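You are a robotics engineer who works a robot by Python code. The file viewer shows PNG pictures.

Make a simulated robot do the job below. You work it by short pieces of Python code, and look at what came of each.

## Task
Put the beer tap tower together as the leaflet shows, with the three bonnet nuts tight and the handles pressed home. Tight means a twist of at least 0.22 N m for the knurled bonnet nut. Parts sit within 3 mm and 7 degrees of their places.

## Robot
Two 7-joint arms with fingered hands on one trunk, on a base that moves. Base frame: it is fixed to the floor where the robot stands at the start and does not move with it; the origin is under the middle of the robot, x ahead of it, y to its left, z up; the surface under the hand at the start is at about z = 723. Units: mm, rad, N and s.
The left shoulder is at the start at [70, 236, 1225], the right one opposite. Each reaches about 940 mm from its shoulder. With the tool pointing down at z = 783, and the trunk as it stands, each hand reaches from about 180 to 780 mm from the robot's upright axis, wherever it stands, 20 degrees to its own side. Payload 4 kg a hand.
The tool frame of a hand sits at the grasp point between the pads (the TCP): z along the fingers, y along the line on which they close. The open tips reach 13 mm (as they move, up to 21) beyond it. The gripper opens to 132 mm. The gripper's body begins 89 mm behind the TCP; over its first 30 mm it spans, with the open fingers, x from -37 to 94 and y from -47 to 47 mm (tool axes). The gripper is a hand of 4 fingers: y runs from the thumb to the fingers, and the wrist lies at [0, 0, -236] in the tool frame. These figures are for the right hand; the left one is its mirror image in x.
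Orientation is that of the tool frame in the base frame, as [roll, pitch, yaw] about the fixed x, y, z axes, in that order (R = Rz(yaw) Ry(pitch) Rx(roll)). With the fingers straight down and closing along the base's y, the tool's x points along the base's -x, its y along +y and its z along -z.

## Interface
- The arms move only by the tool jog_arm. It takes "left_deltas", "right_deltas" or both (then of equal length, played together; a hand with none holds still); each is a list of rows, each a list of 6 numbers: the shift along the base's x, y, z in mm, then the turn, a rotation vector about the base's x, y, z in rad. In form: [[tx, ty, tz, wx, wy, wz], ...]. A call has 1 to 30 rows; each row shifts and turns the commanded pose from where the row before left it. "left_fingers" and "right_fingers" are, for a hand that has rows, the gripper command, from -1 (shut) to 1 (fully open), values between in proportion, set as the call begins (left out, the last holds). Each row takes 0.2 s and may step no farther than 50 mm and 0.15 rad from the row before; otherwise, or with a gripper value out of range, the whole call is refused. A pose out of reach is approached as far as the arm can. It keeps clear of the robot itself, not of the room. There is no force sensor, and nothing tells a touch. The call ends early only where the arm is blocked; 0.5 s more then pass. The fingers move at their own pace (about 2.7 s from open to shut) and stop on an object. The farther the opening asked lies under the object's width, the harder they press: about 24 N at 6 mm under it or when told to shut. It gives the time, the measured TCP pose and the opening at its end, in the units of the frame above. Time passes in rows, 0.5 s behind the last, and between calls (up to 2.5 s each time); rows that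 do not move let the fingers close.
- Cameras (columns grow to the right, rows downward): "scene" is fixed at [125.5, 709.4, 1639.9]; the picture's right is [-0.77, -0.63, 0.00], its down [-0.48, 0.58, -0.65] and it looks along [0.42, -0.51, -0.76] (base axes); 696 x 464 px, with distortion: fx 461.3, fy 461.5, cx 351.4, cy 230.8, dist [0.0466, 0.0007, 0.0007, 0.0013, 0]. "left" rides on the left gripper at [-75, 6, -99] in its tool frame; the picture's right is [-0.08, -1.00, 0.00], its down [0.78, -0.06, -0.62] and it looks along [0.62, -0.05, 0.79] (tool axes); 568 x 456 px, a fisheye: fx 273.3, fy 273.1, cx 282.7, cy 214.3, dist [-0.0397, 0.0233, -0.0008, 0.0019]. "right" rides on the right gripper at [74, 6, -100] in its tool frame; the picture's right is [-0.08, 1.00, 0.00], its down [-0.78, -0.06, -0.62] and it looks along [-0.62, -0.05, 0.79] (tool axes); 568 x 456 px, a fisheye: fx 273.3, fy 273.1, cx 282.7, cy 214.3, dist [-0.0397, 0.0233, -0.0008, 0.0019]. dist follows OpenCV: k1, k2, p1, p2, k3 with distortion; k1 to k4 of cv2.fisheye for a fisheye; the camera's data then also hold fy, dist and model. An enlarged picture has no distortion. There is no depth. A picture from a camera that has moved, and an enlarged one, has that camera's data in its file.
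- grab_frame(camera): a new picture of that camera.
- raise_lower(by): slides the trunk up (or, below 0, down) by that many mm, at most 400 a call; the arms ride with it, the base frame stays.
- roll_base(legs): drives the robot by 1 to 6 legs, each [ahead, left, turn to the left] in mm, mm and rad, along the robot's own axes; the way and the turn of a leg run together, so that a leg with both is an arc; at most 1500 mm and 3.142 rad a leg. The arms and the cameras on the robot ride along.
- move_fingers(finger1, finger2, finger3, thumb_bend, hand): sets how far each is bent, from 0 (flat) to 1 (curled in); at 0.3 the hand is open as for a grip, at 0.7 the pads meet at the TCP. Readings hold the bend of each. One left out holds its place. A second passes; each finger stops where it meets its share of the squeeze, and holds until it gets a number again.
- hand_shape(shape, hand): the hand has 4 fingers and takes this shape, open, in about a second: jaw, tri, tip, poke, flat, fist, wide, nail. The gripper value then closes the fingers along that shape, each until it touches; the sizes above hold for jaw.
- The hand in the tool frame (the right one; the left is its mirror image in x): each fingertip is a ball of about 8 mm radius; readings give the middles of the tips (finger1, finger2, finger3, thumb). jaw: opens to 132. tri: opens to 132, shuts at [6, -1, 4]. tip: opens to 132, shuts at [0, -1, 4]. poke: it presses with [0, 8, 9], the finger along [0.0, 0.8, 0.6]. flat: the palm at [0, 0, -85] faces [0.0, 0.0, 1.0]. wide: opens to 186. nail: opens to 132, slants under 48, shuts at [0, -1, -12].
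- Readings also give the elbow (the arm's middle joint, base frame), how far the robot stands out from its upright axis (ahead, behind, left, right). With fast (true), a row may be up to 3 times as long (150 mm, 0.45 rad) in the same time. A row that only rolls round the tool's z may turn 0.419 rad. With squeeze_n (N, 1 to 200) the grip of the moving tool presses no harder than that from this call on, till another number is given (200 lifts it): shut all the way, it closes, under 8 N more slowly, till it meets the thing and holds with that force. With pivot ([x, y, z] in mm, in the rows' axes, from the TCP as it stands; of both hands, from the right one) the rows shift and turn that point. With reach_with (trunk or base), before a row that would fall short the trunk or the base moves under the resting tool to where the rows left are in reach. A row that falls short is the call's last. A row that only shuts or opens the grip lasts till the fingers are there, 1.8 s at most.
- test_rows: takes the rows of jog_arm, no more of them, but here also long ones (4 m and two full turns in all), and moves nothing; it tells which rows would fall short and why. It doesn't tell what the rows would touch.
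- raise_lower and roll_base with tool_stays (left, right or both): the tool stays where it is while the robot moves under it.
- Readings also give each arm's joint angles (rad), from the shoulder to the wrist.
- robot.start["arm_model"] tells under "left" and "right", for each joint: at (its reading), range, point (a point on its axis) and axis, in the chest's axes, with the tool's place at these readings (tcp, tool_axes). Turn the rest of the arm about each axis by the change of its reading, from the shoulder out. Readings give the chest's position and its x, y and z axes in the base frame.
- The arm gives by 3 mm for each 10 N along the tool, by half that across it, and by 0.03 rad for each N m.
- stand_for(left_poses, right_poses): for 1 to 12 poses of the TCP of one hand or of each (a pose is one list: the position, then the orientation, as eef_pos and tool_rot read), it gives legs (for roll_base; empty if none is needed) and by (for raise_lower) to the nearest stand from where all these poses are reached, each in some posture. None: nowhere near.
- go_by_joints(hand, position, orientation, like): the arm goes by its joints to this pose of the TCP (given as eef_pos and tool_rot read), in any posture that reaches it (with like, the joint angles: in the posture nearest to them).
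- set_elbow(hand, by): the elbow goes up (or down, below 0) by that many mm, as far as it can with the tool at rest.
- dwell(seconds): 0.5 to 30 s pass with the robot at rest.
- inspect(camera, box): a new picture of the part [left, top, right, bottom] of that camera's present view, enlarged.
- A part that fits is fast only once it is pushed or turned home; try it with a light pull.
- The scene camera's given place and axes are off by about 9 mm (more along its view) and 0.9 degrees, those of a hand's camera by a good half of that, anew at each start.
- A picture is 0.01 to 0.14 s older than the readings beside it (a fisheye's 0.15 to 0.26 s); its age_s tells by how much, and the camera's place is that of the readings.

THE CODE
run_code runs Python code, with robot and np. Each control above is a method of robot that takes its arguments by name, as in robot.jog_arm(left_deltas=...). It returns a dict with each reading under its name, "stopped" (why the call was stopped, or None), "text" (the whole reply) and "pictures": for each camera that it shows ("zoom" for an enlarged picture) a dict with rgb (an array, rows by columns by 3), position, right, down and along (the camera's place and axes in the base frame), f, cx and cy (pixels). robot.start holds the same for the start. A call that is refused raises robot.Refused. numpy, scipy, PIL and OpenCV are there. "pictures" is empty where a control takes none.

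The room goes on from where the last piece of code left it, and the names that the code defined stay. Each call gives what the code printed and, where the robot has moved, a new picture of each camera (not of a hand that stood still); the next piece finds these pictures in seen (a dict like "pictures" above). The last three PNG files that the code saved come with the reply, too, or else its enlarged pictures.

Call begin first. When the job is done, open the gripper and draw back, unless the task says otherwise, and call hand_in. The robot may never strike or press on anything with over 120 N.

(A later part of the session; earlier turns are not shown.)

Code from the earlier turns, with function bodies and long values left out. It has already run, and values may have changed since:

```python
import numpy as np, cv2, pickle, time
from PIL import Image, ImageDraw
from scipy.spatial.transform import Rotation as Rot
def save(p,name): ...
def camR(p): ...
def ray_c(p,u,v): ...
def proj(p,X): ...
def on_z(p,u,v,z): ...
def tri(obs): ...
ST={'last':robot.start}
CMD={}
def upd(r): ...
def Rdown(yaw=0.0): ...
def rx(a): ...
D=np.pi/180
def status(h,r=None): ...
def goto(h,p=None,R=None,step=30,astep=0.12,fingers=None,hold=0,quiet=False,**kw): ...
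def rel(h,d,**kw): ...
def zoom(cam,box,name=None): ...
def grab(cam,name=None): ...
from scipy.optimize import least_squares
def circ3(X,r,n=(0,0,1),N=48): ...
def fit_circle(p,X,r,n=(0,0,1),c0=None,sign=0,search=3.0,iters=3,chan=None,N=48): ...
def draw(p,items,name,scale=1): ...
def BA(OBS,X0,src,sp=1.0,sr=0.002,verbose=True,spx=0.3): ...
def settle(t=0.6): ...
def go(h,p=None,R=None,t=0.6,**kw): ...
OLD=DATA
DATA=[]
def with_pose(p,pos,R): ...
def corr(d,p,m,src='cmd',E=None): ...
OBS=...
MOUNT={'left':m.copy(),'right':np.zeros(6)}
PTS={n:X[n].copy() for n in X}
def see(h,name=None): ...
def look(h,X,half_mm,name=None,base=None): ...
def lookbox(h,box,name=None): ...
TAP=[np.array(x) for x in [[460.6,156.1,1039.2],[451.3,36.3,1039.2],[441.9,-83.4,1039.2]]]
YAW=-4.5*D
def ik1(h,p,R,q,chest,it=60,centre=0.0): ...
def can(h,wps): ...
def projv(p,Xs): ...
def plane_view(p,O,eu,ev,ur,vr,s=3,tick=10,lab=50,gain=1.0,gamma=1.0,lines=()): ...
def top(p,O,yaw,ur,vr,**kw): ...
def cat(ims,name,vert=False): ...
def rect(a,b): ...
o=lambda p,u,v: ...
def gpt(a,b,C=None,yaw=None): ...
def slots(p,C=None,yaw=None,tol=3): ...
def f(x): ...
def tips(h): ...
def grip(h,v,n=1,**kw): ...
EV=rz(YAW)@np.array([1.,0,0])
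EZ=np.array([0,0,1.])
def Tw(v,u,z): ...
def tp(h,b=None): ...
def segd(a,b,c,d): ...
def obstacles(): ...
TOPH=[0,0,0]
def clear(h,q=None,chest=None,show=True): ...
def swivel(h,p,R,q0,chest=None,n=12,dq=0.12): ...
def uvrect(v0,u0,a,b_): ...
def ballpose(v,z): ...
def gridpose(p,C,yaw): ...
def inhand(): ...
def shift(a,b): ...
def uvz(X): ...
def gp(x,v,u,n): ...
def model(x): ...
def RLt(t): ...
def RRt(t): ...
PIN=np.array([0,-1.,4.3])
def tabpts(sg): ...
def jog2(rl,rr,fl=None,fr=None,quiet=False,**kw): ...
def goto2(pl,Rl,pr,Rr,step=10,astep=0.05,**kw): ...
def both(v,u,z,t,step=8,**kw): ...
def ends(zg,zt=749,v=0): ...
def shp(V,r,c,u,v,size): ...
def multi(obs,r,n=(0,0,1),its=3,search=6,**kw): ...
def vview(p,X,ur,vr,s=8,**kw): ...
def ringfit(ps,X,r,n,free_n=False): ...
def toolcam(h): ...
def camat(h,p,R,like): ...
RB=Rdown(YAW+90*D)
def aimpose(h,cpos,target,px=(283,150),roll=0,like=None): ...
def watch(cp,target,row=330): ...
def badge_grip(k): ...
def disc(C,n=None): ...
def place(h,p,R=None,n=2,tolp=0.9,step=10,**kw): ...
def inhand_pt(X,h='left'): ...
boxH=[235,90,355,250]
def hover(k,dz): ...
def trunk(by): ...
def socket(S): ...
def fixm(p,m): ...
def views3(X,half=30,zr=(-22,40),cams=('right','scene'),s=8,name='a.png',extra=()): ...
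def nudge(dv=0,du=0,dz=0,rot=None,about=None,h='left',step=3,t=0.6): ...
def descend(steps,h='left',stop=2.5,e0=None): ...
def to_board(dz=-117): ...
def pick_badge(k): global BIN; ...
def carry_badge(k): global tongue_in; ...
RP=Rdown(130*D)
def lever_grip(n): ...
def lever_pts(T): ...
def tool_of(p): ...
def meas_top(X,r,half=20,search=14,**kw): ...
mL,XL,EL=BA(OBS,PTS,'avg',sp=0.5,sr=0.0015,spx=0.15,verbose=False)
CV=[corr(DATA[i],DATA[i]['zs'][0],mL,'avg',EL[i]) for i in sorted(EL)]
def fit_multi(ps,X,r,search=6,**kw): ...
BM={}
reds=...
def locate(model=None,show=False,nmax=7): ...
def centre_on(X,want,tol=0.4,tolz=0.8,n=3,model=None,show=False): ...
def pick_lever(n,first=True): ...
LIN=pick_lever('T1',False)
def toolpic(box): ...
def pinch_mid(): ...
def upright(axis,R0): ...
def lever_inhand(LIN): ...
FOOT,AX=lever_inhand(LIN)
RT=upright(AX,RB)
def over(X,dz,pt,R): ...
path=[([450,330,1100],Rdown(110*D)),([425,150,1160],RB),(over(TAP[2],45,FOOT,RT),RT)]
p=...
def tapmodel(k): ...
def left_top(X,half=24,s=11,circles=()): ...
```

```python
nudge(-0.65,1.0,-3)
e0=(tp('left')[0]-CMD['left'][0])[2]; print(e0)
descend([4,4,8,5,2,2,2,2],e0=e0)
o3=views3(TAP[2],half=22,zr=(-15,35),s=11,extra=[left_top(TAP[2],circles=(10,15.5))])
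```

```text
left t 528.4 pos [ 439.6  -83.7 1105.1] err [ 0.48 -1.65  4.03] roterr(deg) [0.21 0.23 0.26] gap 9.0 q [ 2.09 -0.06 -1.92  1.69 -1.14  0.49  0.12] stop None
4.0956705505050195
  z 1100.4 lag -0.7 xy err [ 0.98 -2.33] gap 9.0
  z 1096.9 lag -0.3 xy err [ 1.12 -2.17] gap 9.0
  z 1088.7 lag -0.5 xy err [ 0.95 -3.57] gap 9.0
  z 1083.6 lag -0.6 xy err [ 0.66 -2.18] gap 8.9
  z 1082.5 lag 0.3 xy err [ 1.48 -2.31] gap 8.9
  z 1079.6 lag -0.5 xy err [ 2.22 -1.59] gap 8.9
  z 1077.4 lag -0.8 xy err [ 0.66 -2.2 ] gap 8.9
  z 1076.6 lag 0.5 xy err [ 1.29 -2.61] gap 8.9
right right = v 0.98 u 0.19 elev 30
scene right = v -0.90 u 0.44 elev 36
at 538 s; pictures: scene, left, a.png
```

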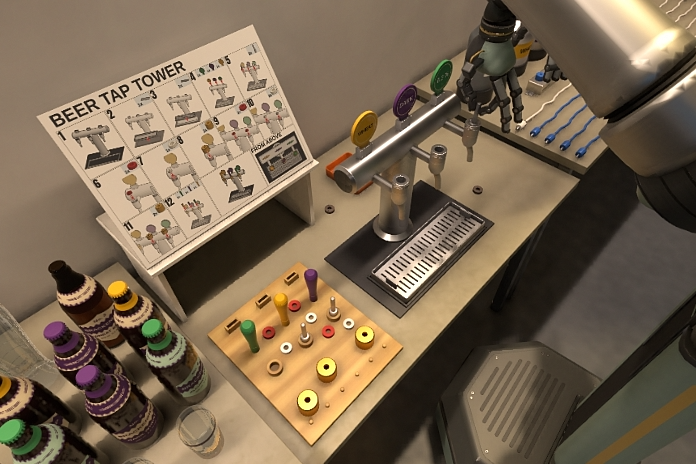

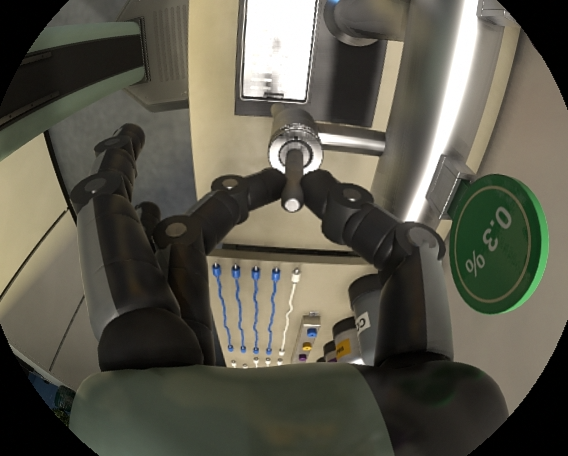

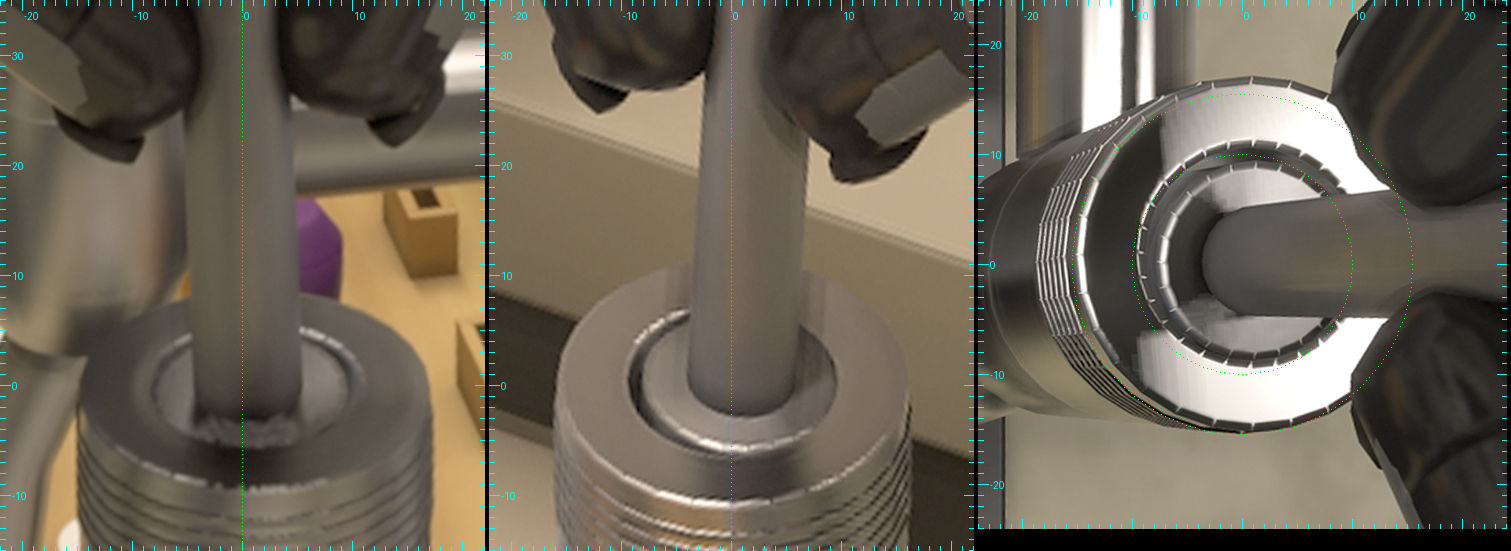

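```python
nudge(1.5,-0.8,0)
descend([1.5,1.5],e0=4,stop=2)
i1=left_top(TAP[2],circles=(10,15.5))
rel('left',[0,0,1.5],quiet=True); grip('left',-0.6,2); settle(0.5)
rel('left',[0,0,35],step=10,quiet=True); settle(); TOPH[2]=48
o3=views3(TAP[2],half=22,zr=(-10,55),s=8,extra=[i1])
```

```text
left t 538.9 pos [ 441.3  -84.5 1077.1] err [ 0.62 -3.13  5.03] roterr(deg) [0.14 0.12 0.26] gap 8.9 q [ 2.04 -0.07 -1.95  1.69 -1.12  0.43  0.12] stop None
  z 1075.7 lag 1.2 xy err [ 1.27 -2.07] gap 9.4
  z 1075.6 lag 2.6 xy err [ 1.37 -1.97] gap 9.4
right right = v 0.98 u 0.18 elev 30
scene right = v -0.90 u 0.44 elev 36
at 546 s; pictures: scene, left, a.png
```

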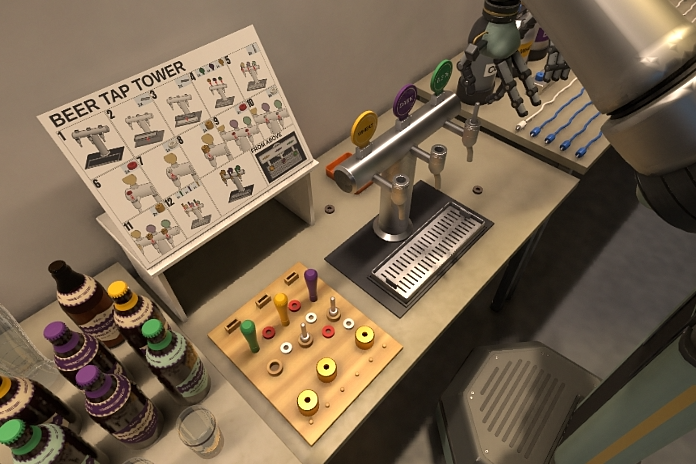

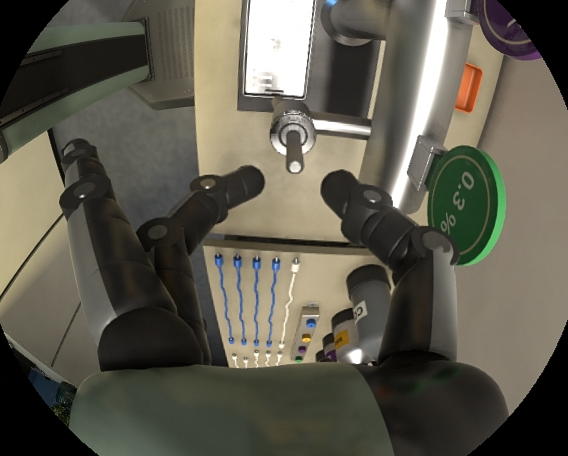

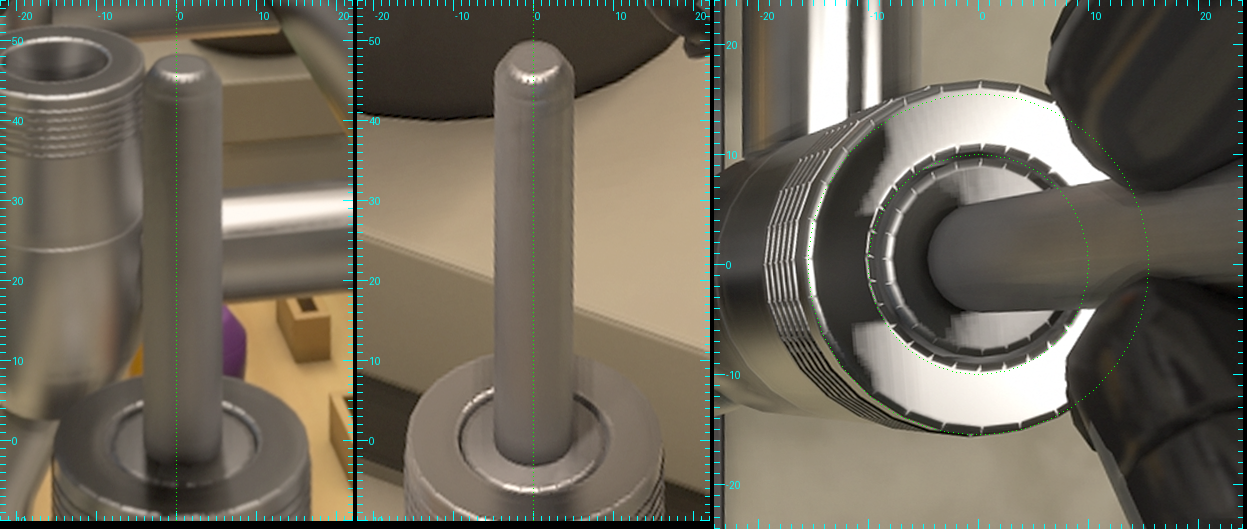

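```python
def tower_to_board(R=None):
    p=CMD['left'][0]; z=max(p[2],1140)
    goto('left',[p[0]-12,p[1],z],RB,step=25,quiet=True); goto('left',[440,330,z],Rdown(100*D),step=40,quiet=True); goto('left',[480,400,980],RP if R is None else R,step=40)
def board_to_tower(k,pt,R,dz=45):
    hv=over(TAP[k],dz,pt,R); z=max(hv[2]+8,1160)
    for p,R_ in [([450,330,1100],Rdown(110*D)),([430,hv[1]+60,z],RB),(hv,R)]: goto('left',p,R_,step=30,quiet=True)
    clear('left'); settle(0.5)
def lever_cycle(n,k):
    global FOOT,AX,RT,LIN
    tower_to_board(); LIN=pick_lever(n); FOOT,AX=lever_inhand(LIN); RT=upright(AX,RB)
    board_to_tower(k,FOOT,RT); place('left',over(TAP[k],5,FOOT,RT),RT,n=0)
    return views3(TAP[k],half=22,zr=(-15,35),s=11,extra=[left_top(TAP[k],circles=(10,15.5))])
o3=lever_cycle('T2',1)
```

```text
left t 551.9 pos [480.9 395.8 983.9] err [ 0.9 -4.2  3.9] roterr(deg) [ 0.07  0.1  -0.02] gap 25.6 q [ 2.    1.07 -2.29  1.84 -1.19  0.1  -0.15] stop None
left t 553.3 pos [501.4 409.6 869.2] err [ 0.06 -3.54  3.16] roterr(deg) [-0.01  0.19 -0.13] gap 28.3 q [ 1.65  0.99 -2.2   1.6  -1.01  0.03 -0.27] stop None
left placed [501.66 414.14 822.36] err [0.32 1.   1.32] rot [0.01 0.1  0.02] cmd off [-0.46  2.4  -2.29]
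left placed [501.81 413.45 796.88] err [0.47 0.31 0.84] rot [0.02 0.16 0.03] cmd off [-0.63  1.12 -2.4 ]
  locate [('N2', 0.06), ('C2', 0.07), ('W1', 0.02), ('N3', 0.07), ('W2', 0.02), ('W3', 0.04)] shift [-0.21 -0.35 -0.57] [-0.02  0.1   0.01]
  in tool [-0.12 -0.98 -8.52]
tip gap 5.0 bend [0.25, 0.69, 0.27, 0.68] [[-22.9, 79.3, 3.4], [-0.5, 8.3, 5.1], [23.0, 78.4, 4.1], [0.0, -13.4, 2.9]]
tip gap 5.0 bend [0.25, 0.69, 0.27, 0.68] [[-22.9, 79.3, 3.4], [-0.5, 8.3, 5.1], [23.0, 78.4, 4.1], [0.0, -13.4, 2.9]]
collar [ 0.21 -2.16 38.58] r 8.588842875988034 0.6366375483445239 lean deg [ 0.39 -1.33]
  clear left [(108, 'hand', 'badge1'), (126, 'cam', 'badge0'), (135, 'cam', 'badge1')] elbow [ 353.  295. 1541.]
left placed [ 449.95   36.78 1107.87] err [-0.08  0.43  0.75] rot [-0.1   0.07  0.18] cmd off [-2.4   1.08 -2.4 ]
right right = v 0.99 u 0.13 elev 22
scene right = v -0.86 u 0.50 elev 39
at 573 s; pictures: scene, left, b.png, c.png, a.png
```

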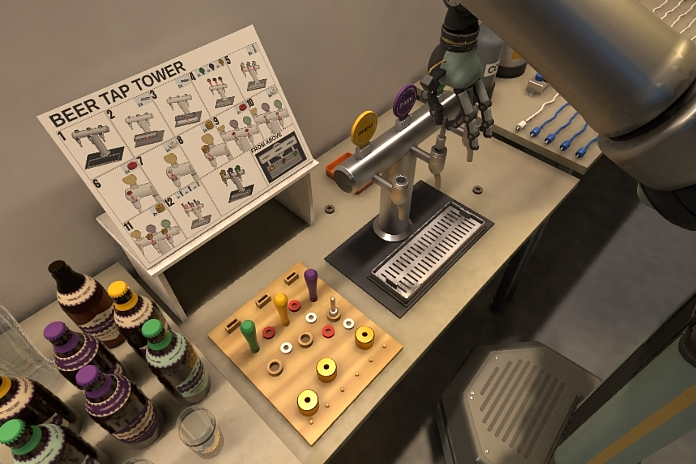

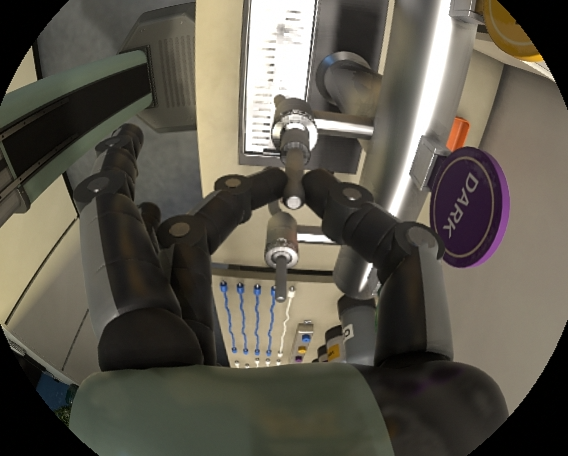

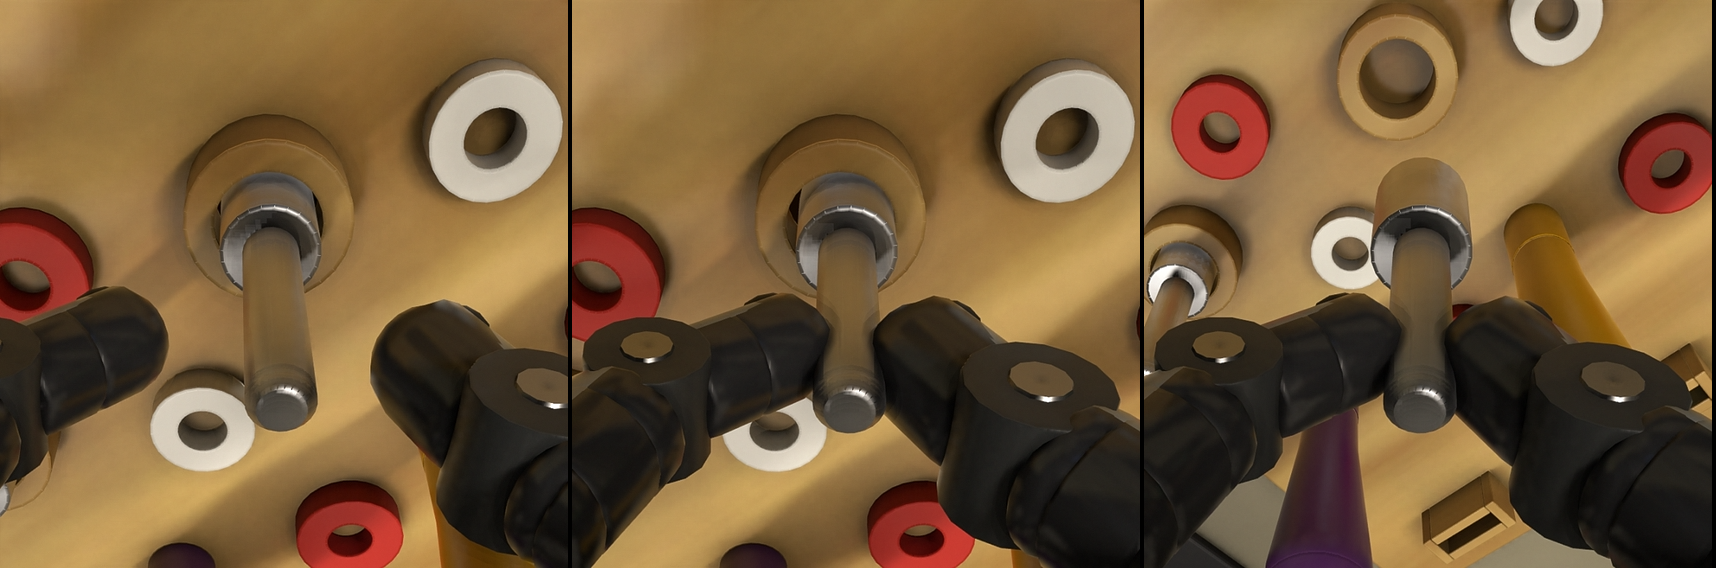

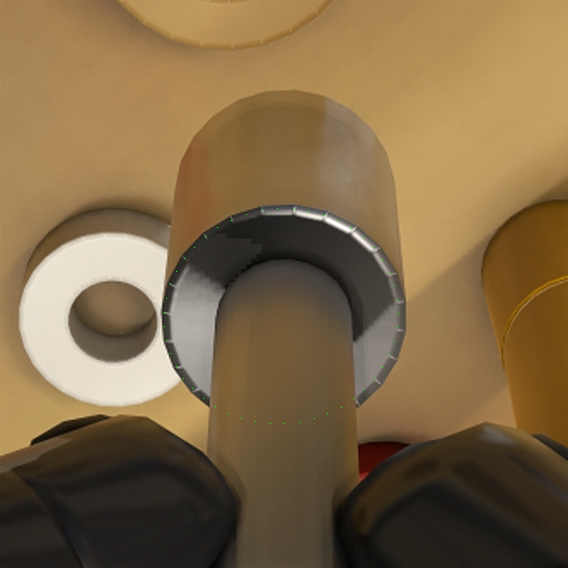

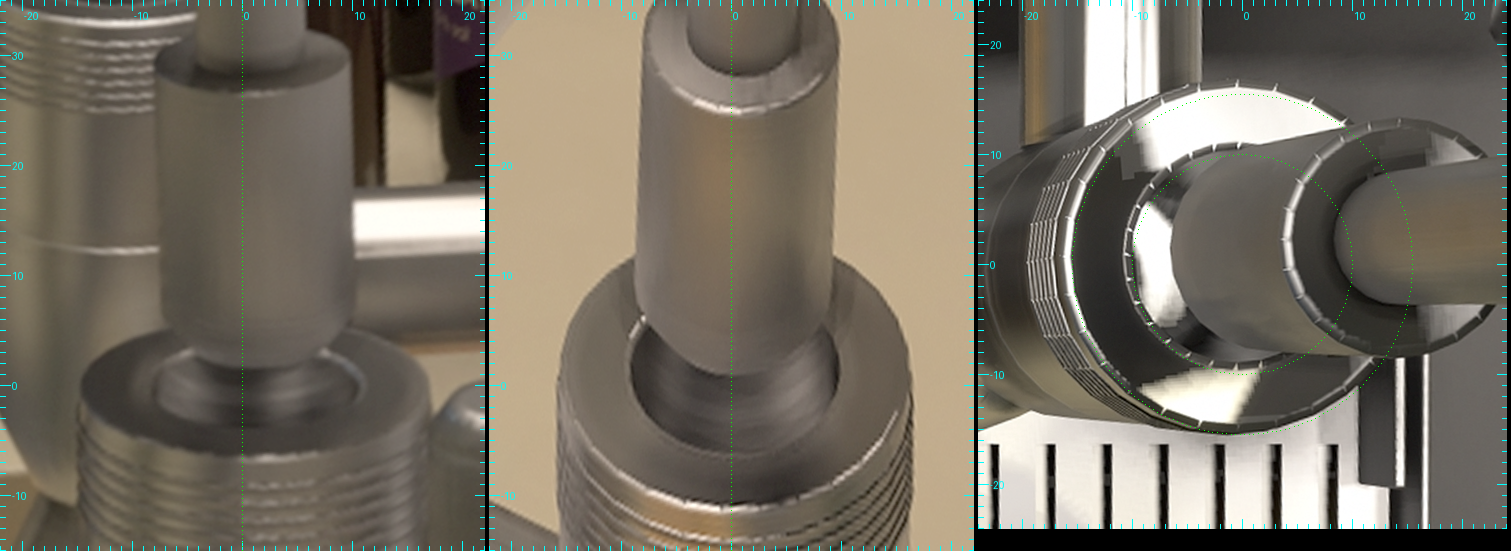

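```python
def seat_lever(k,dv=0,du=0):
    nudge(dv,du,-3); e0=(tp('left')[0]-CMD['left'][0])[2]
    if descend([4,4,8],e0=e0): raise RuntimeError('caught')
    nudge(0.7,0,0); descend([8,3,2,2,2,2],e0=e0,stop=2.2)
    rel('left',[0,0,1.5],quiet=True); grip('left',-0.6,2); settle(0.5)
    rel('left',[0,0,35],step=10,quiet=True); settle(); TOPH[k]=48
    return views3(TAP[k],half=22,zr=(-10,55),s=8,name='d.png')
seat_lever(1,-0.1,0)
o3=lever_cycle('T3',0)
cat([Image.open('d.png'),Image.open('c.png')],'c.png')
```

```text
left t 574.0 pos [ 450.7   35.7 1104.8] err [ 3.17 -1.74  3.08] roterr(deg) [-0.1  -0.02  0.14] gap 5.0 q [ 2.12  0.26 -2.    1.95 -1.13  0.42  0.02] stop None
  z 1101.1 lag 0.4 xy err [ 1.59 -1.57] gap 5.0
  z 1097.5 lag 0.7 xy err [ 2.18 -2.54] gap 5.0
  z 1089.7 lag 0.9 xy err [ 1.78 -2.17] gap 5.0
left t 579.4 pos [ 450.2   34.8 1089.5] err [ 1.97 -2.58  3.78] roterr(deg) [-0.1  -0.02  0.14] gap 5.0 q [ 2.09  0.25 -2.01  1.94 -1.12  0.39  0.02] stop None
  z 1081.5 lag 0.7 xy err [ 2.02 -2.31] gap 5.0
  z 1078.8 lag 1.0 xy err [ 1.24 -2.58] gap 5.1
  z 1078.5 lag 2.7 xy err [ 2.14 -2.94] gap 5.1
right right = v 0.99 u 0.13 elev 22
scene right = v -0.86 u 0.50 elev 39
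left t 593.0 pos [482.7 399.6 983.7] err [ 2.7 -0.4  3.7] roterr(deg) [-0.04  0.31  0.21] gap 27.2 q [ 1.98  1.07 -2.29  1.82 -1.19  0.11 -0.17] stop None
left t 594.6 pos [498.3 326.8 871.3] err [ 3.71 -1.48  5.27] roterr(deg) [0.04 0.22 0.21] gap 29.4 q [ 1.61  0.87 -2.16  1.7  -1.02 -0.04 -0.06] stop None
left placed [493.98 327.9  822.01] err [-0.6  -0.38  0.98] rot [-0.02  0.35  0.21] cmd off [-2.4   0.88 -2.4 ]
left placed [494.2  327.69 797.58] err [-0.39 -0.59  1.55] rot [-0.01  0.31  0.18] cmd off [-1.44  1.01 -2.4 ]
  locate [('N3', 0.01), ('C3', 0.04), ('W3', 0.03), ('W2', 0.03), ('W1', 0.03)] shift [ 0.48 -0.41  0.07] [ 0.   -0.03 -0.01]
  in tool [-0.85 -1.62 -7.09]
  locate [('C3', 0.05), ('W3', 0.02), ('W2', 0.01), ('W1', 0.03)] shift [-0.8  -0.18  0.13] [ 0.02  0.01 -0.05]
  in tool [ 0.04 -1.32 -9.09]
tip gap 6.4 bend [0.25, 0.7, 0.22, 0.67] [[-23.3, 79.1, 4.1], [0.2, 8.7, 5.4], [23.0, 82.0, 1.8], [-0.2, -13.2, 3.2]]
tip gap 6.4 bend [0.25, 0.7, 0.22, 0.67] [[-23.3, 79.1, 4.1], [0.2, 8.7, 5.4], [23.5, 81.8, 2.9], [-0.2, -13.2, 3.2]]
collar [ 0.38 -2.57 38.01] r 8.4126153704535 0.48189843123358145 lean deg [ 0.61 -2.04]
  clear left [(107, 'hand', 'badge0'), (134, 'cam', 'badge0'), (138, 'hand', 'badge1')] elbow [ 320.  388. 1533.]
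left placed [ 459.19  157.75 1107.76] err [-0.19  1.59  1.19] rot [ 0.04  0.07 -0.07] cmd off [-0.96  2.4  -2.34]
right right = v 1.00 u 0.10 elev 17
scene right = v -0.81 u 0.58 elev 43
at 614 s; pictures: scene, left, b.png, a.png, c.png
```

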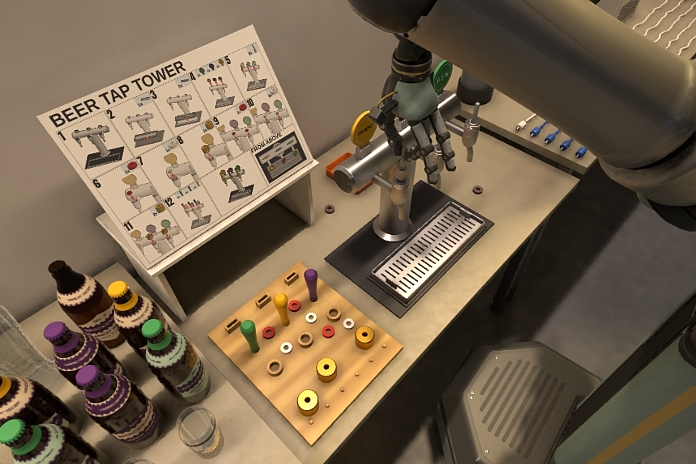

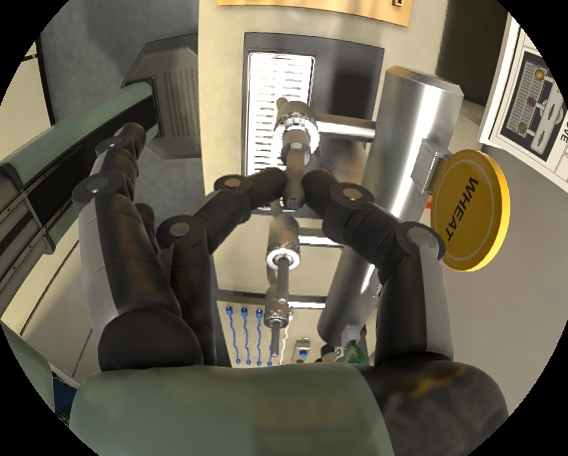

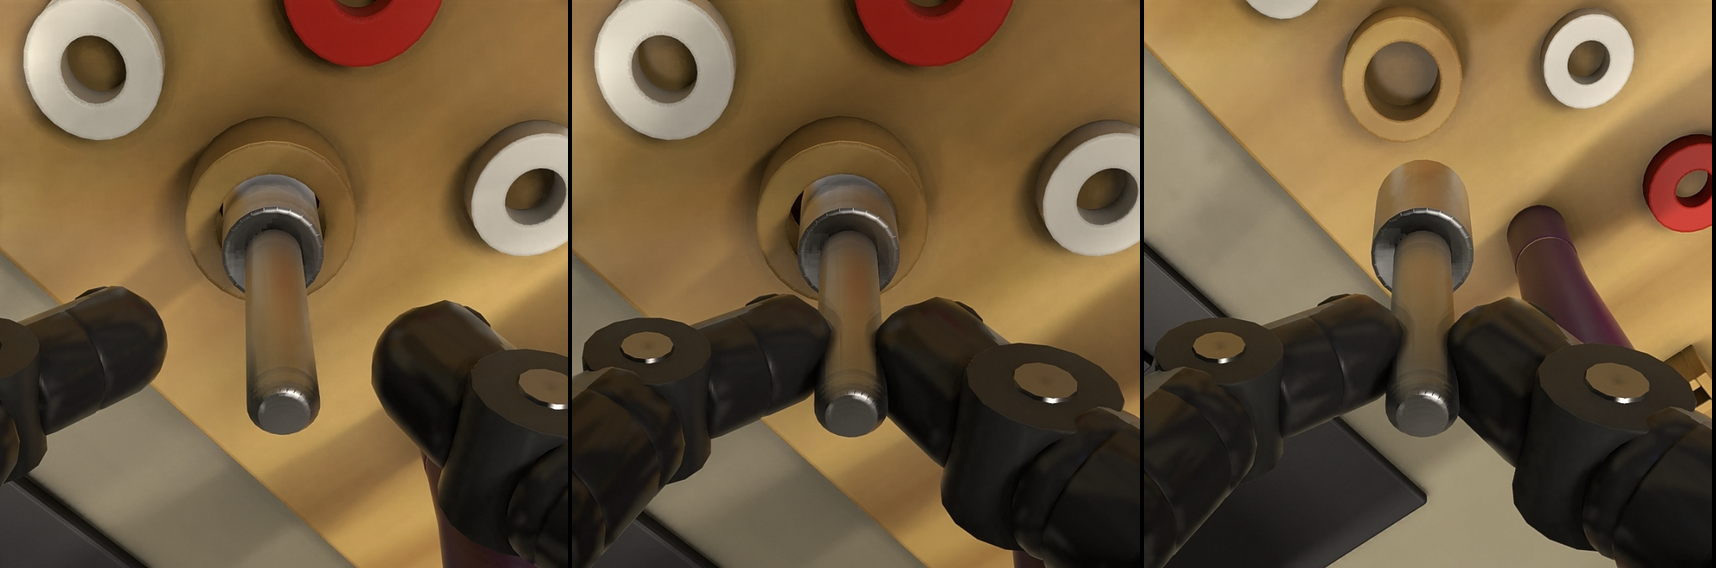

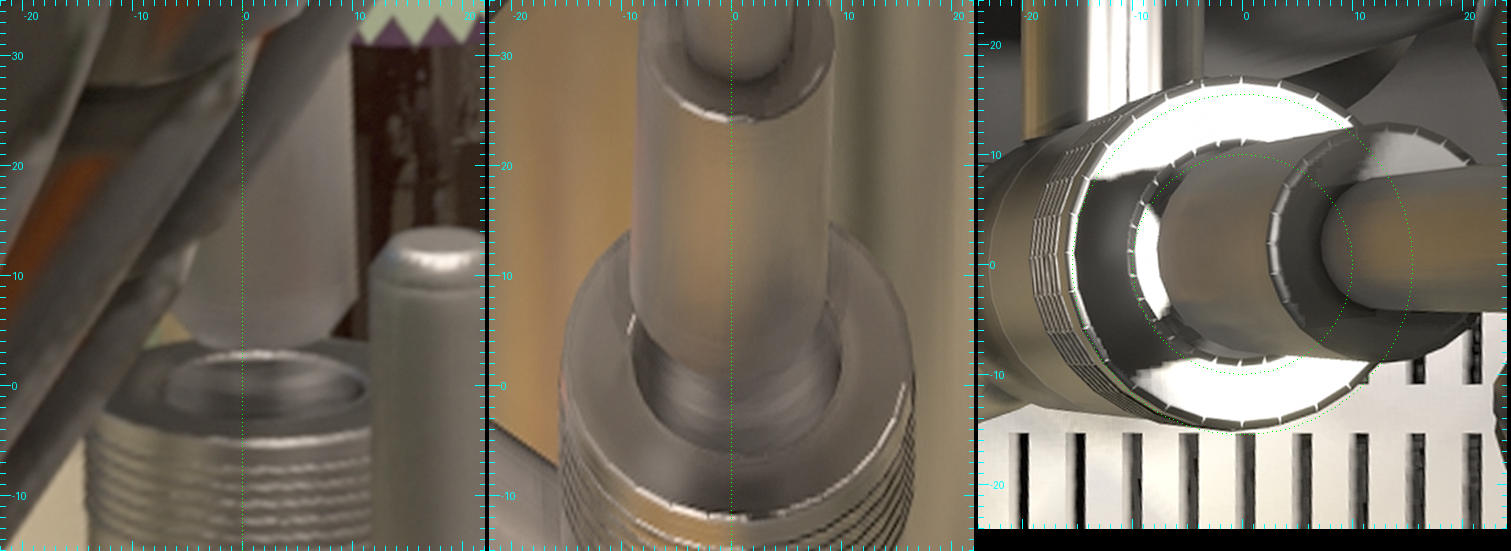

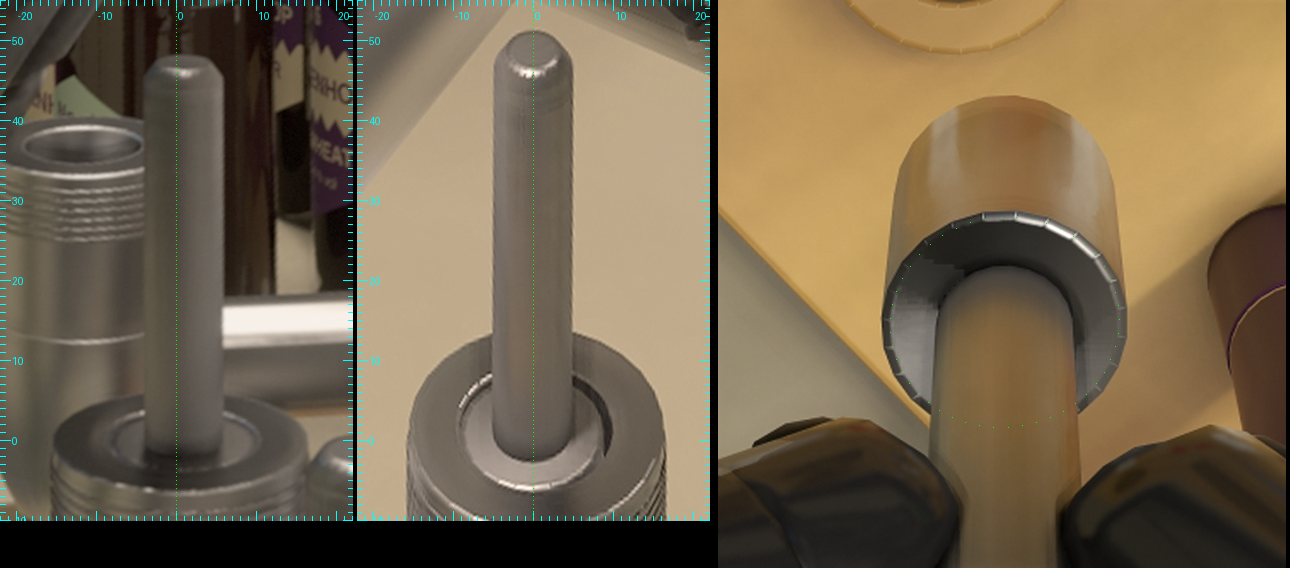

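```python
seat_lever(0,0.15,1.4)
```

```text
left t 614.9 pos [ 460.1  156.1 1104.7] err [ 1.64 -1.06  3.47] roterr(deg) [ 0.02  0.06 -0.08] gap 6.1 q [ 2.18  0.55 -2.1   2.05 -1.19  0.4  -0.22] stop None
  z 1101.4 lag -0.4 xy err [ 1.93 -1.83] gap 6.1
  z 1098.0 lag 0.2 xy err [ 1.47 -0.97] gap 6.2
  z 1089.3 lag -0.5 xy err [ 1.05 -1.25] gap 6.2
left t 620.4 pos [ 459.4  154.5 1089.4] err [ 0.24 -2.6   4.17] roterr(deg) [ 0.02  0.06 -0.08] gap 6.2 q [ 2.14  0.55 -2.12  2.05 -1.17  0.36 -0.22] stop None
  z 1082.0 lag 0.2 xy err [ 1.81 -2.31] gap 6.2
  z 1079.4 lag 0.6 xy err [ 1.32 -1.15] gap 6.2
  z 1076.7 lag -0.1 xy err [ 2.26 -0.58] gap 6.2
  z 1076.8 lag 2.0 xy err [ 1.75 -2.07] gap 6.3
PROBLEM None ["left joints allow a turn about the tool's z of: [2.793, -3.142]"]
left t 625.3 pos [ 460.8  155.4 1076. ] err [ 1.64 -1.7   7.77] roterr(deg) [ 0.07 -0.    0.03] gap 6.2 q [ 2.12  0.54 -2.14  2.04 -1.15  0.33 -0.22] stop None
Traceback (most recent call last):
  File "code106", line 2, in <module>
    seat_lever(0,0.15,1.4)
    ~~~~~~~~~~^^^^^^^^^^^^
  File "code105", line 5, in seat_lever
    nudge(0.7,0,0); descend([8,3,2,2,2,2],e0=e0,stop=2.2)
                    ~~~~~~~^^^^^^^^^^^^^^^^^^^^^^^^^^^^^^
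  File "code88", line 5, in descend
    rel(h,[0,0,-s_],step=2.5,quiet=True); settle(0.5); a=tp(h)[0]; e=(a-CMD[h][0])[2]-e0
    ~~~^^^^^^^^^^^^^^^^^^^^^^^^^^^^^^^^^
RuntimeError: stopped/off: None
at 625 s; pictures: scene, left
```

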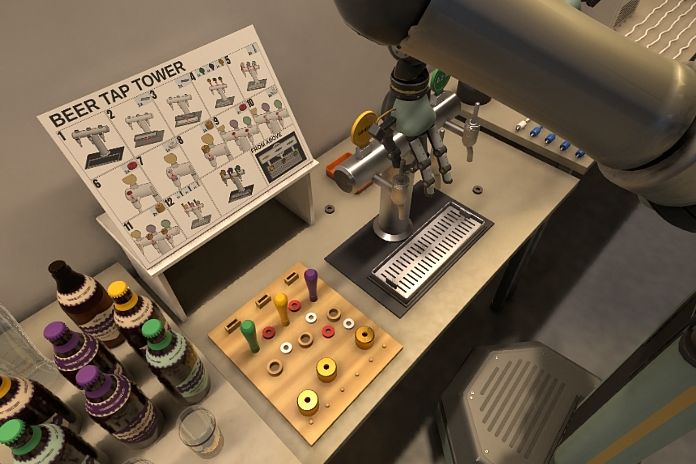

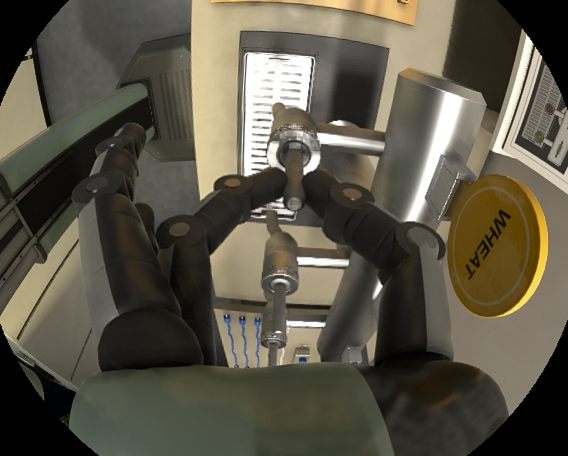

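```python
CMD['left']=(CMD['left'][0]+[1.4,-1.8,3.5],CMD['left'][1])
rel('left',[0,0,3.5],quiet=True); grip('left',-0.6,2); settle(0.5)
rel('left',[0,0,40],step=10,quiet=True); settle(); TOPH[0]=48; status('left')
o3=views3(TAP[0],half=22,zr=(-10,55),s=8,extra=[left_top(TAP[0],circles=(10,15.5))])
```

```text
left t 630.0 pos [ 460.2  155.3 1117.1] err [-0.36 -0.    1.87] roterr(deg) [-0.08  0.24  0.03] gap 26.9 q [ 2.2   0.55 -2.09  2.04 -1.2   0.42 -0.23] stop None
right right = v 1.00 u 0.10 elev 17
scene right = v -0.81 u 0.58 elev 43
at 630 s; pictures: scene, left, a.png
```

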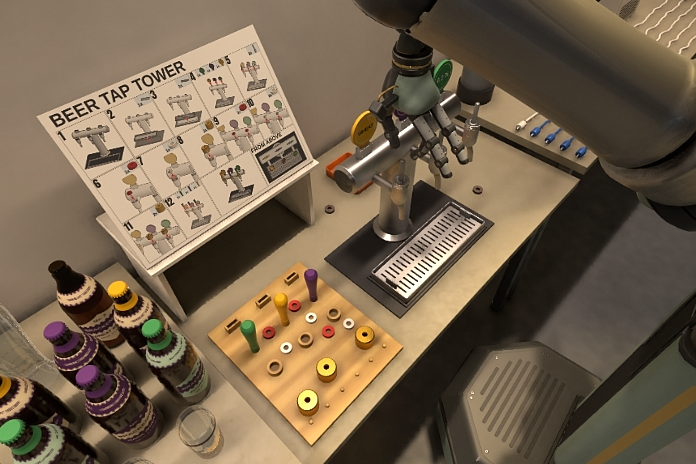

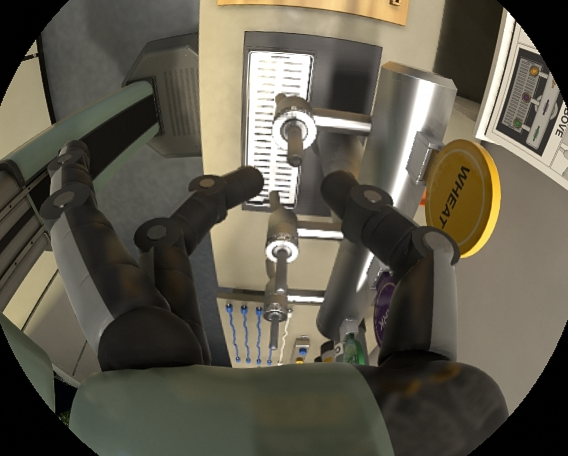

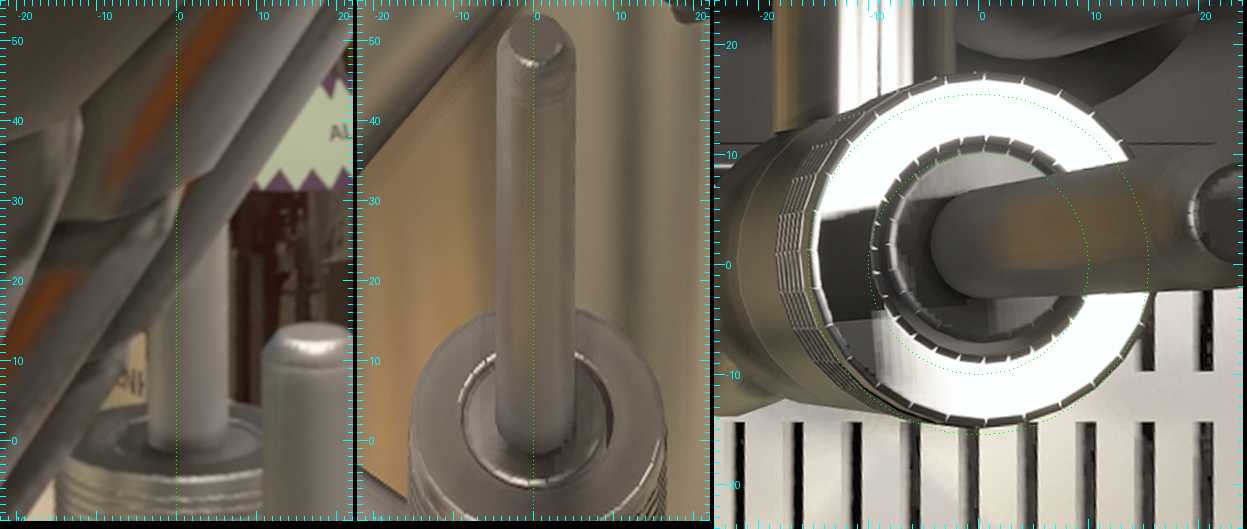

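```python
TAP=[t+1.1*EV for t in TAP]
pw,Rw=watch([350,-340,1190],TAP[1]+[0,0,30],row=300); print(pw,can('right',[(pw,Rw)]))
go('right',pw,Rw); clear('right')
goto('left',[440,160,1130],RB,quiet=True)
d_=np.array([400,100,1130.])-grab('right')['position']; yawv=np.arctan2(d_[1],d_[0])
Rv=Rdown(yawv+90*D)
go('left',[400,100,1110],Rv,fingers=-0.45); a,R=tp('left')
br=see('right'); p=look('right',a+[0,0,60],100,base=br)
i1=plane_view(p,a,R[:,0],-R[:,2],(-110,70),(-25,150),s=3.5,tick=5,lab=20,gamma=.6)
go('left',[400,100,1110],Rdown(yawv)); a,R=tp('left')
br=see('right'); p=look('right',a+[0,0,60],110,base=br)
i2=plane_view(p,a,R[:,1],-R[:,2],(-80,120),(-25,150),s=3.5,tick=5,lab=20,gamma=.6)
cat([i1,i2],'a.png')
```

```text
[ 376.61 -241.18 1115.53] True
right t 631.6 pos [ 376.1 -241.9 1113.1] err [-0.51 -0.72 -2.43] roterr(deg) [ 0.04  0.16 -0.02] gap 132.1 q [ 2.36  1.25 -2.18  2.45 -1.19  0.29 -0.17] stop None
  clear right [(197, 'hand', 'tap2'), (201, 'hand', 'badge2'), (235, 'hand', 'bar')] elbow [ 177. -561. 1427.]
left t 636.2 pos [ 400.9  100.  1112.1] err [ 0.9 -0.   2.1] roterr(deg) [ 0.25 -0.14  0.11] gap 36.0 q [ 2.12  0.49 -1.91  2.23 -1.23  0.33  1.61] stop None
left t 640.2 pos [ 400.4   99.7 1112.5] err [ 0.4 -0.3  2.5] roterr(deg) [-0.31  0.3  -0.13] gap 36.0 q [ 2.19  0.48 -1.99  2.24 -1.14  0.36  0.04] stop None
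at 640 s; pictures: scene, right, left, a.png
```

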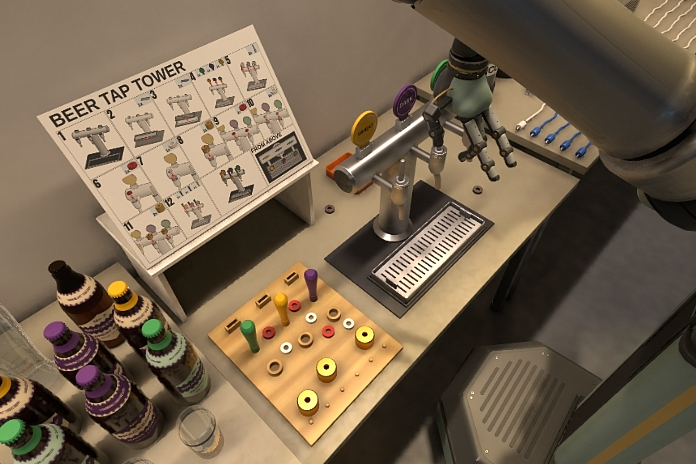

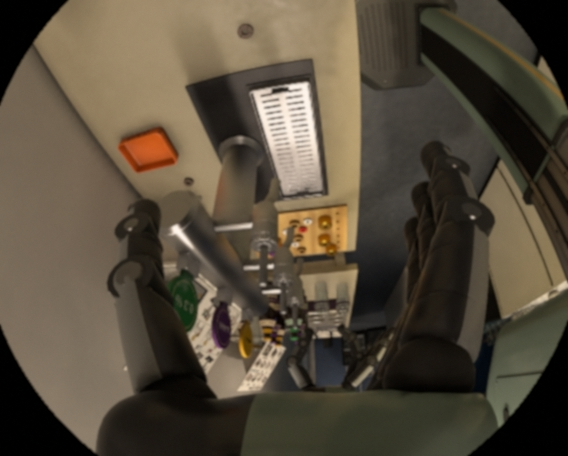

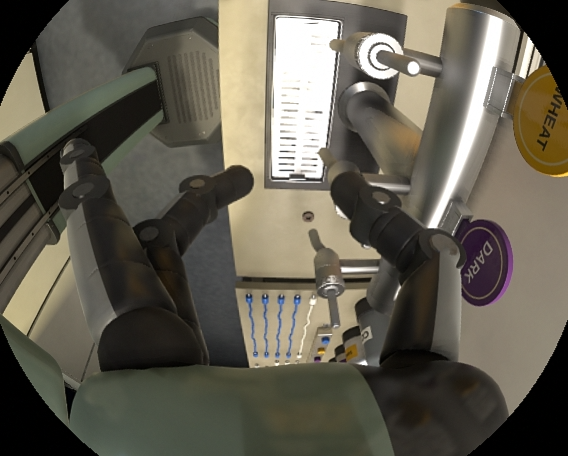

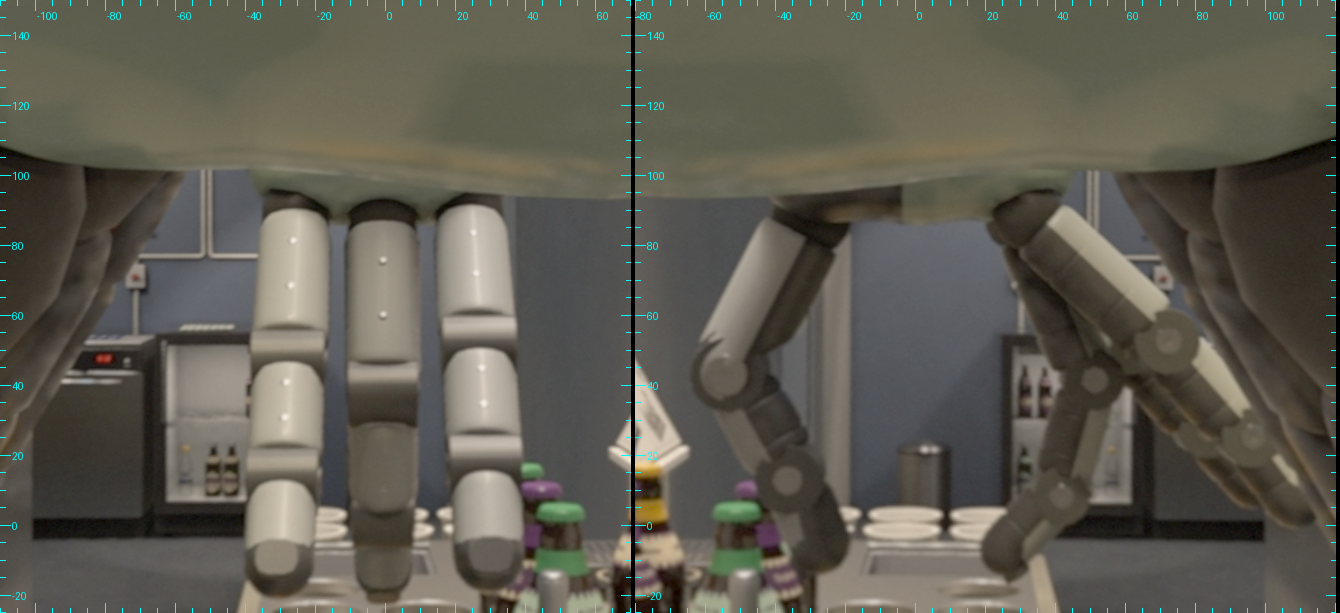

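```python
CMD['left']=(CMD['left'][0]+[0.2,0,2],CMD['left'][1])
upd(robot.hand_shape(shape='nail',hand='left')); grip('left',-0.45,2); tips('left')
a,R=tp('left'); br=see('right'); p=look('right',a+[0,0,20],60,base=br); i1=plane_view(p,a,R[:,1],-R[:,2],(-60,60),(-20,70),s=5,tick=2,lab=10,gamma=.6)
grip('left',-0.68,2); tips('left')
p=look('right',a+[0,0,20],60,base=br); i2=plane_view(p,a,R[:,1],-R[:,2],(-60,60),(-20,70),s=5,tick=2,lab=10,gamma=.6)
grip('left',-1,2,squeeze_n=5); tips('left'); settle(3); tips('left')
upd(robot.move_fingers(finger1=0,finger3=0,hand='left')); tips('left'); settle(2); tips('left')
grip('left',-0.45,2); tips('left')
cat([i1,i2],'a.png')
```

```text
nail gap 37.7 bend [0.01, 0.63, 0.02, 0.46] [[-23.2, 103.2, -11.7], [0.3, 26.5, -11.5], [23.4, 101.9, -11.2], [-0.2, -27.4, -11.6]]
nail gap 21.0 bend [0.03, 0.7, 0.01, 0.53] [[-23.2, 100.4, -10.0], [-0.2, 18.6, -11.0], [22.5, 101.3, -11.8], [0.5, -21.1, -12.0]]
nail gap 0.0 bend [0.04, 0.76, 0.04, 0.89] [[-23.2, 100.4, -10.0], [0.2, 5.5, -11.0], [22.7, 99.8, -10.0], [-0.1, -8.8, -12.7]]
nail gap 0.0 bend [0.22, 0.76, 0.22, 0.89] [[-22.6, 81.8, 0.7], [-0.5, 4.1, -11.1], [22.8, 81.4, 0.7], [-0.1, -8.8, -12.7]]
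fingers gap 90.9 bend [0.11, 0.76, 0.11, 0.89] [[-23.0, 93.7, -5.7], [-0.5, 4.1, -11.1], [23.3, 93.4, -6.4], [-0.1, -8.8, -12.7]]
fingers gap 99.9 bend [0.0, 0.76, 0.0, 0.89] [[-22.9, 101.9, -11.7], [-0.5, 4.1, -11.1], [22.4, 103.2, -12.3], [-0.1, -8.8, -12.7]]
nail gap 35.4 bend [0.01, 0.63, 0.02, 0.46] [[-22.7, 101.8, -11.8], [-0.3, 26.1, -11.2], [23.2, 101.5, -12.0], [0.4, -27.6, -12.1]]
at 656 s; pictures: scene, a.png
```

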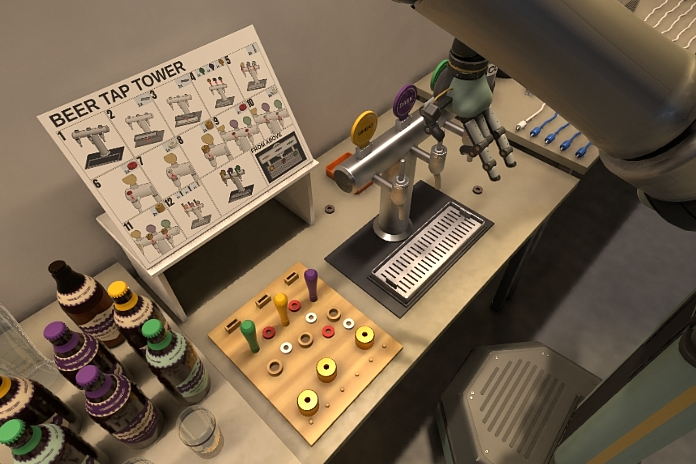

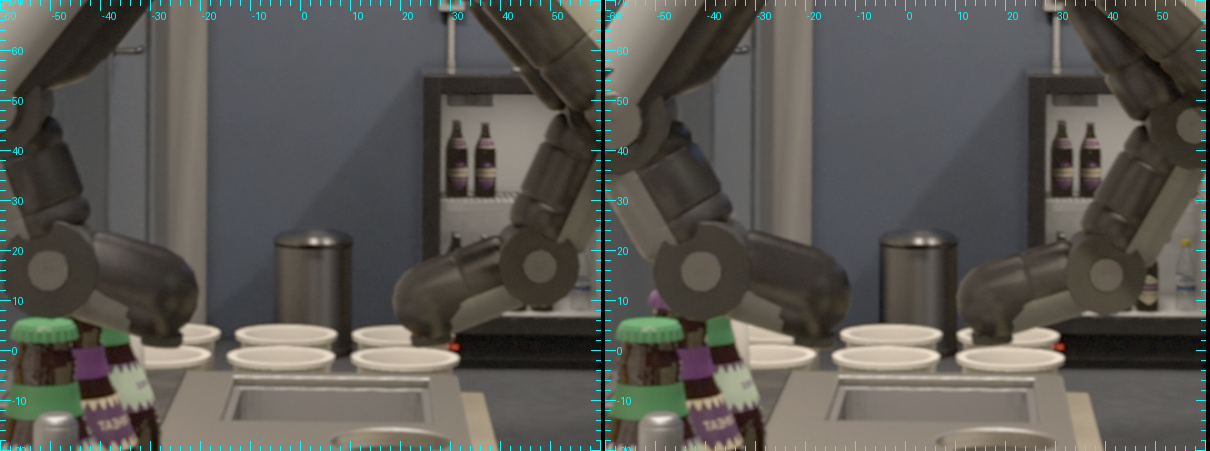

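```python
upd(robot.hand_shape(shape='tip',hand='left'))
RR3=Rdown(74.5*D)@rx(-1.8*D)
goto('left',[410,110,1140],RB,quiet=True,fingers=-0.45); tower_to_board(Rdown(74.5*D))
ZB=733.5
def ring_want(h): return np.array([0,-1.0,h])   # ring top centre in the tool frame
def ring_approach(n,R,hz=8.3):
    X=PTS[n]; g=X-R@ring_want(hz)
    goto('left',g+[0,0,110],R,fingers=-0.45); goto('left',g+[0,0,40],R,quiet=True); settle(0.5); place('left',g+[0,0,12],R,n=0)
    t=centre_on(X,ring_want(hz)+R.T@[0,0,-5],tol=0.5); return t
t=ring_approach('R3',RR3); tips('left')
cat([lookbox('left',[215,105,375,265]),look('scene',PTS['R3'],50)],'a.png')
```

```text
left t 662.7 pos [479.5 401.  978.9] err [-0.5  1.  -1.1] roterr(deg) [0.13 0.24 0.08] gap 37.0 q [ 1.96  1.08 -2.26  1.83 -1.2   0.09 -1.15] stop None
left t 664.3 pos [474.9 367.9 858. ] err [-2.01 -0.26 -0.63] roterr(deg) [0.28 0.17 0.13] gap 37.0 q [ 1.58  0.95 -2.16  1.68 -1.02 -0.04 -1.12] stop None
left placed [475.92 366.82 760.7 ] err [-0.99 -1.34  0.08] rot [0.24 0.11 0.18] cmd off [ 0.16 -0.53  0.08]
  locate [('N2', 0.02), ('W2', 0.01), ('W3', 0.03)] shift [ 0.12  0.34 -0.11] [ 0.   -0.01 -0.03]
  in tool [-1.03 -2.06 20.17]
Traceback (most recent call last):
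  File "code110", line 11, in <module>
    t=ring_approach('R3',RR3); tips('left')
  File "code110", line 10, in ring_approach
    t=centre_on(X,ring_want(hz)+R.T@[0,0,-5],tol=0.5); return t
  File "code100", line 29, in centre_on
    if np.abs(e).max()>6: raise RuntimeError('far off')
                          ^^^^^^^^^^^^^^^^^^^^^^^^^^^^^
RuntimeError: far off
at 667 s; pictures: scene, left, 1596_zoom.png, 1597_zoom.png, 1598_zoom.png
```

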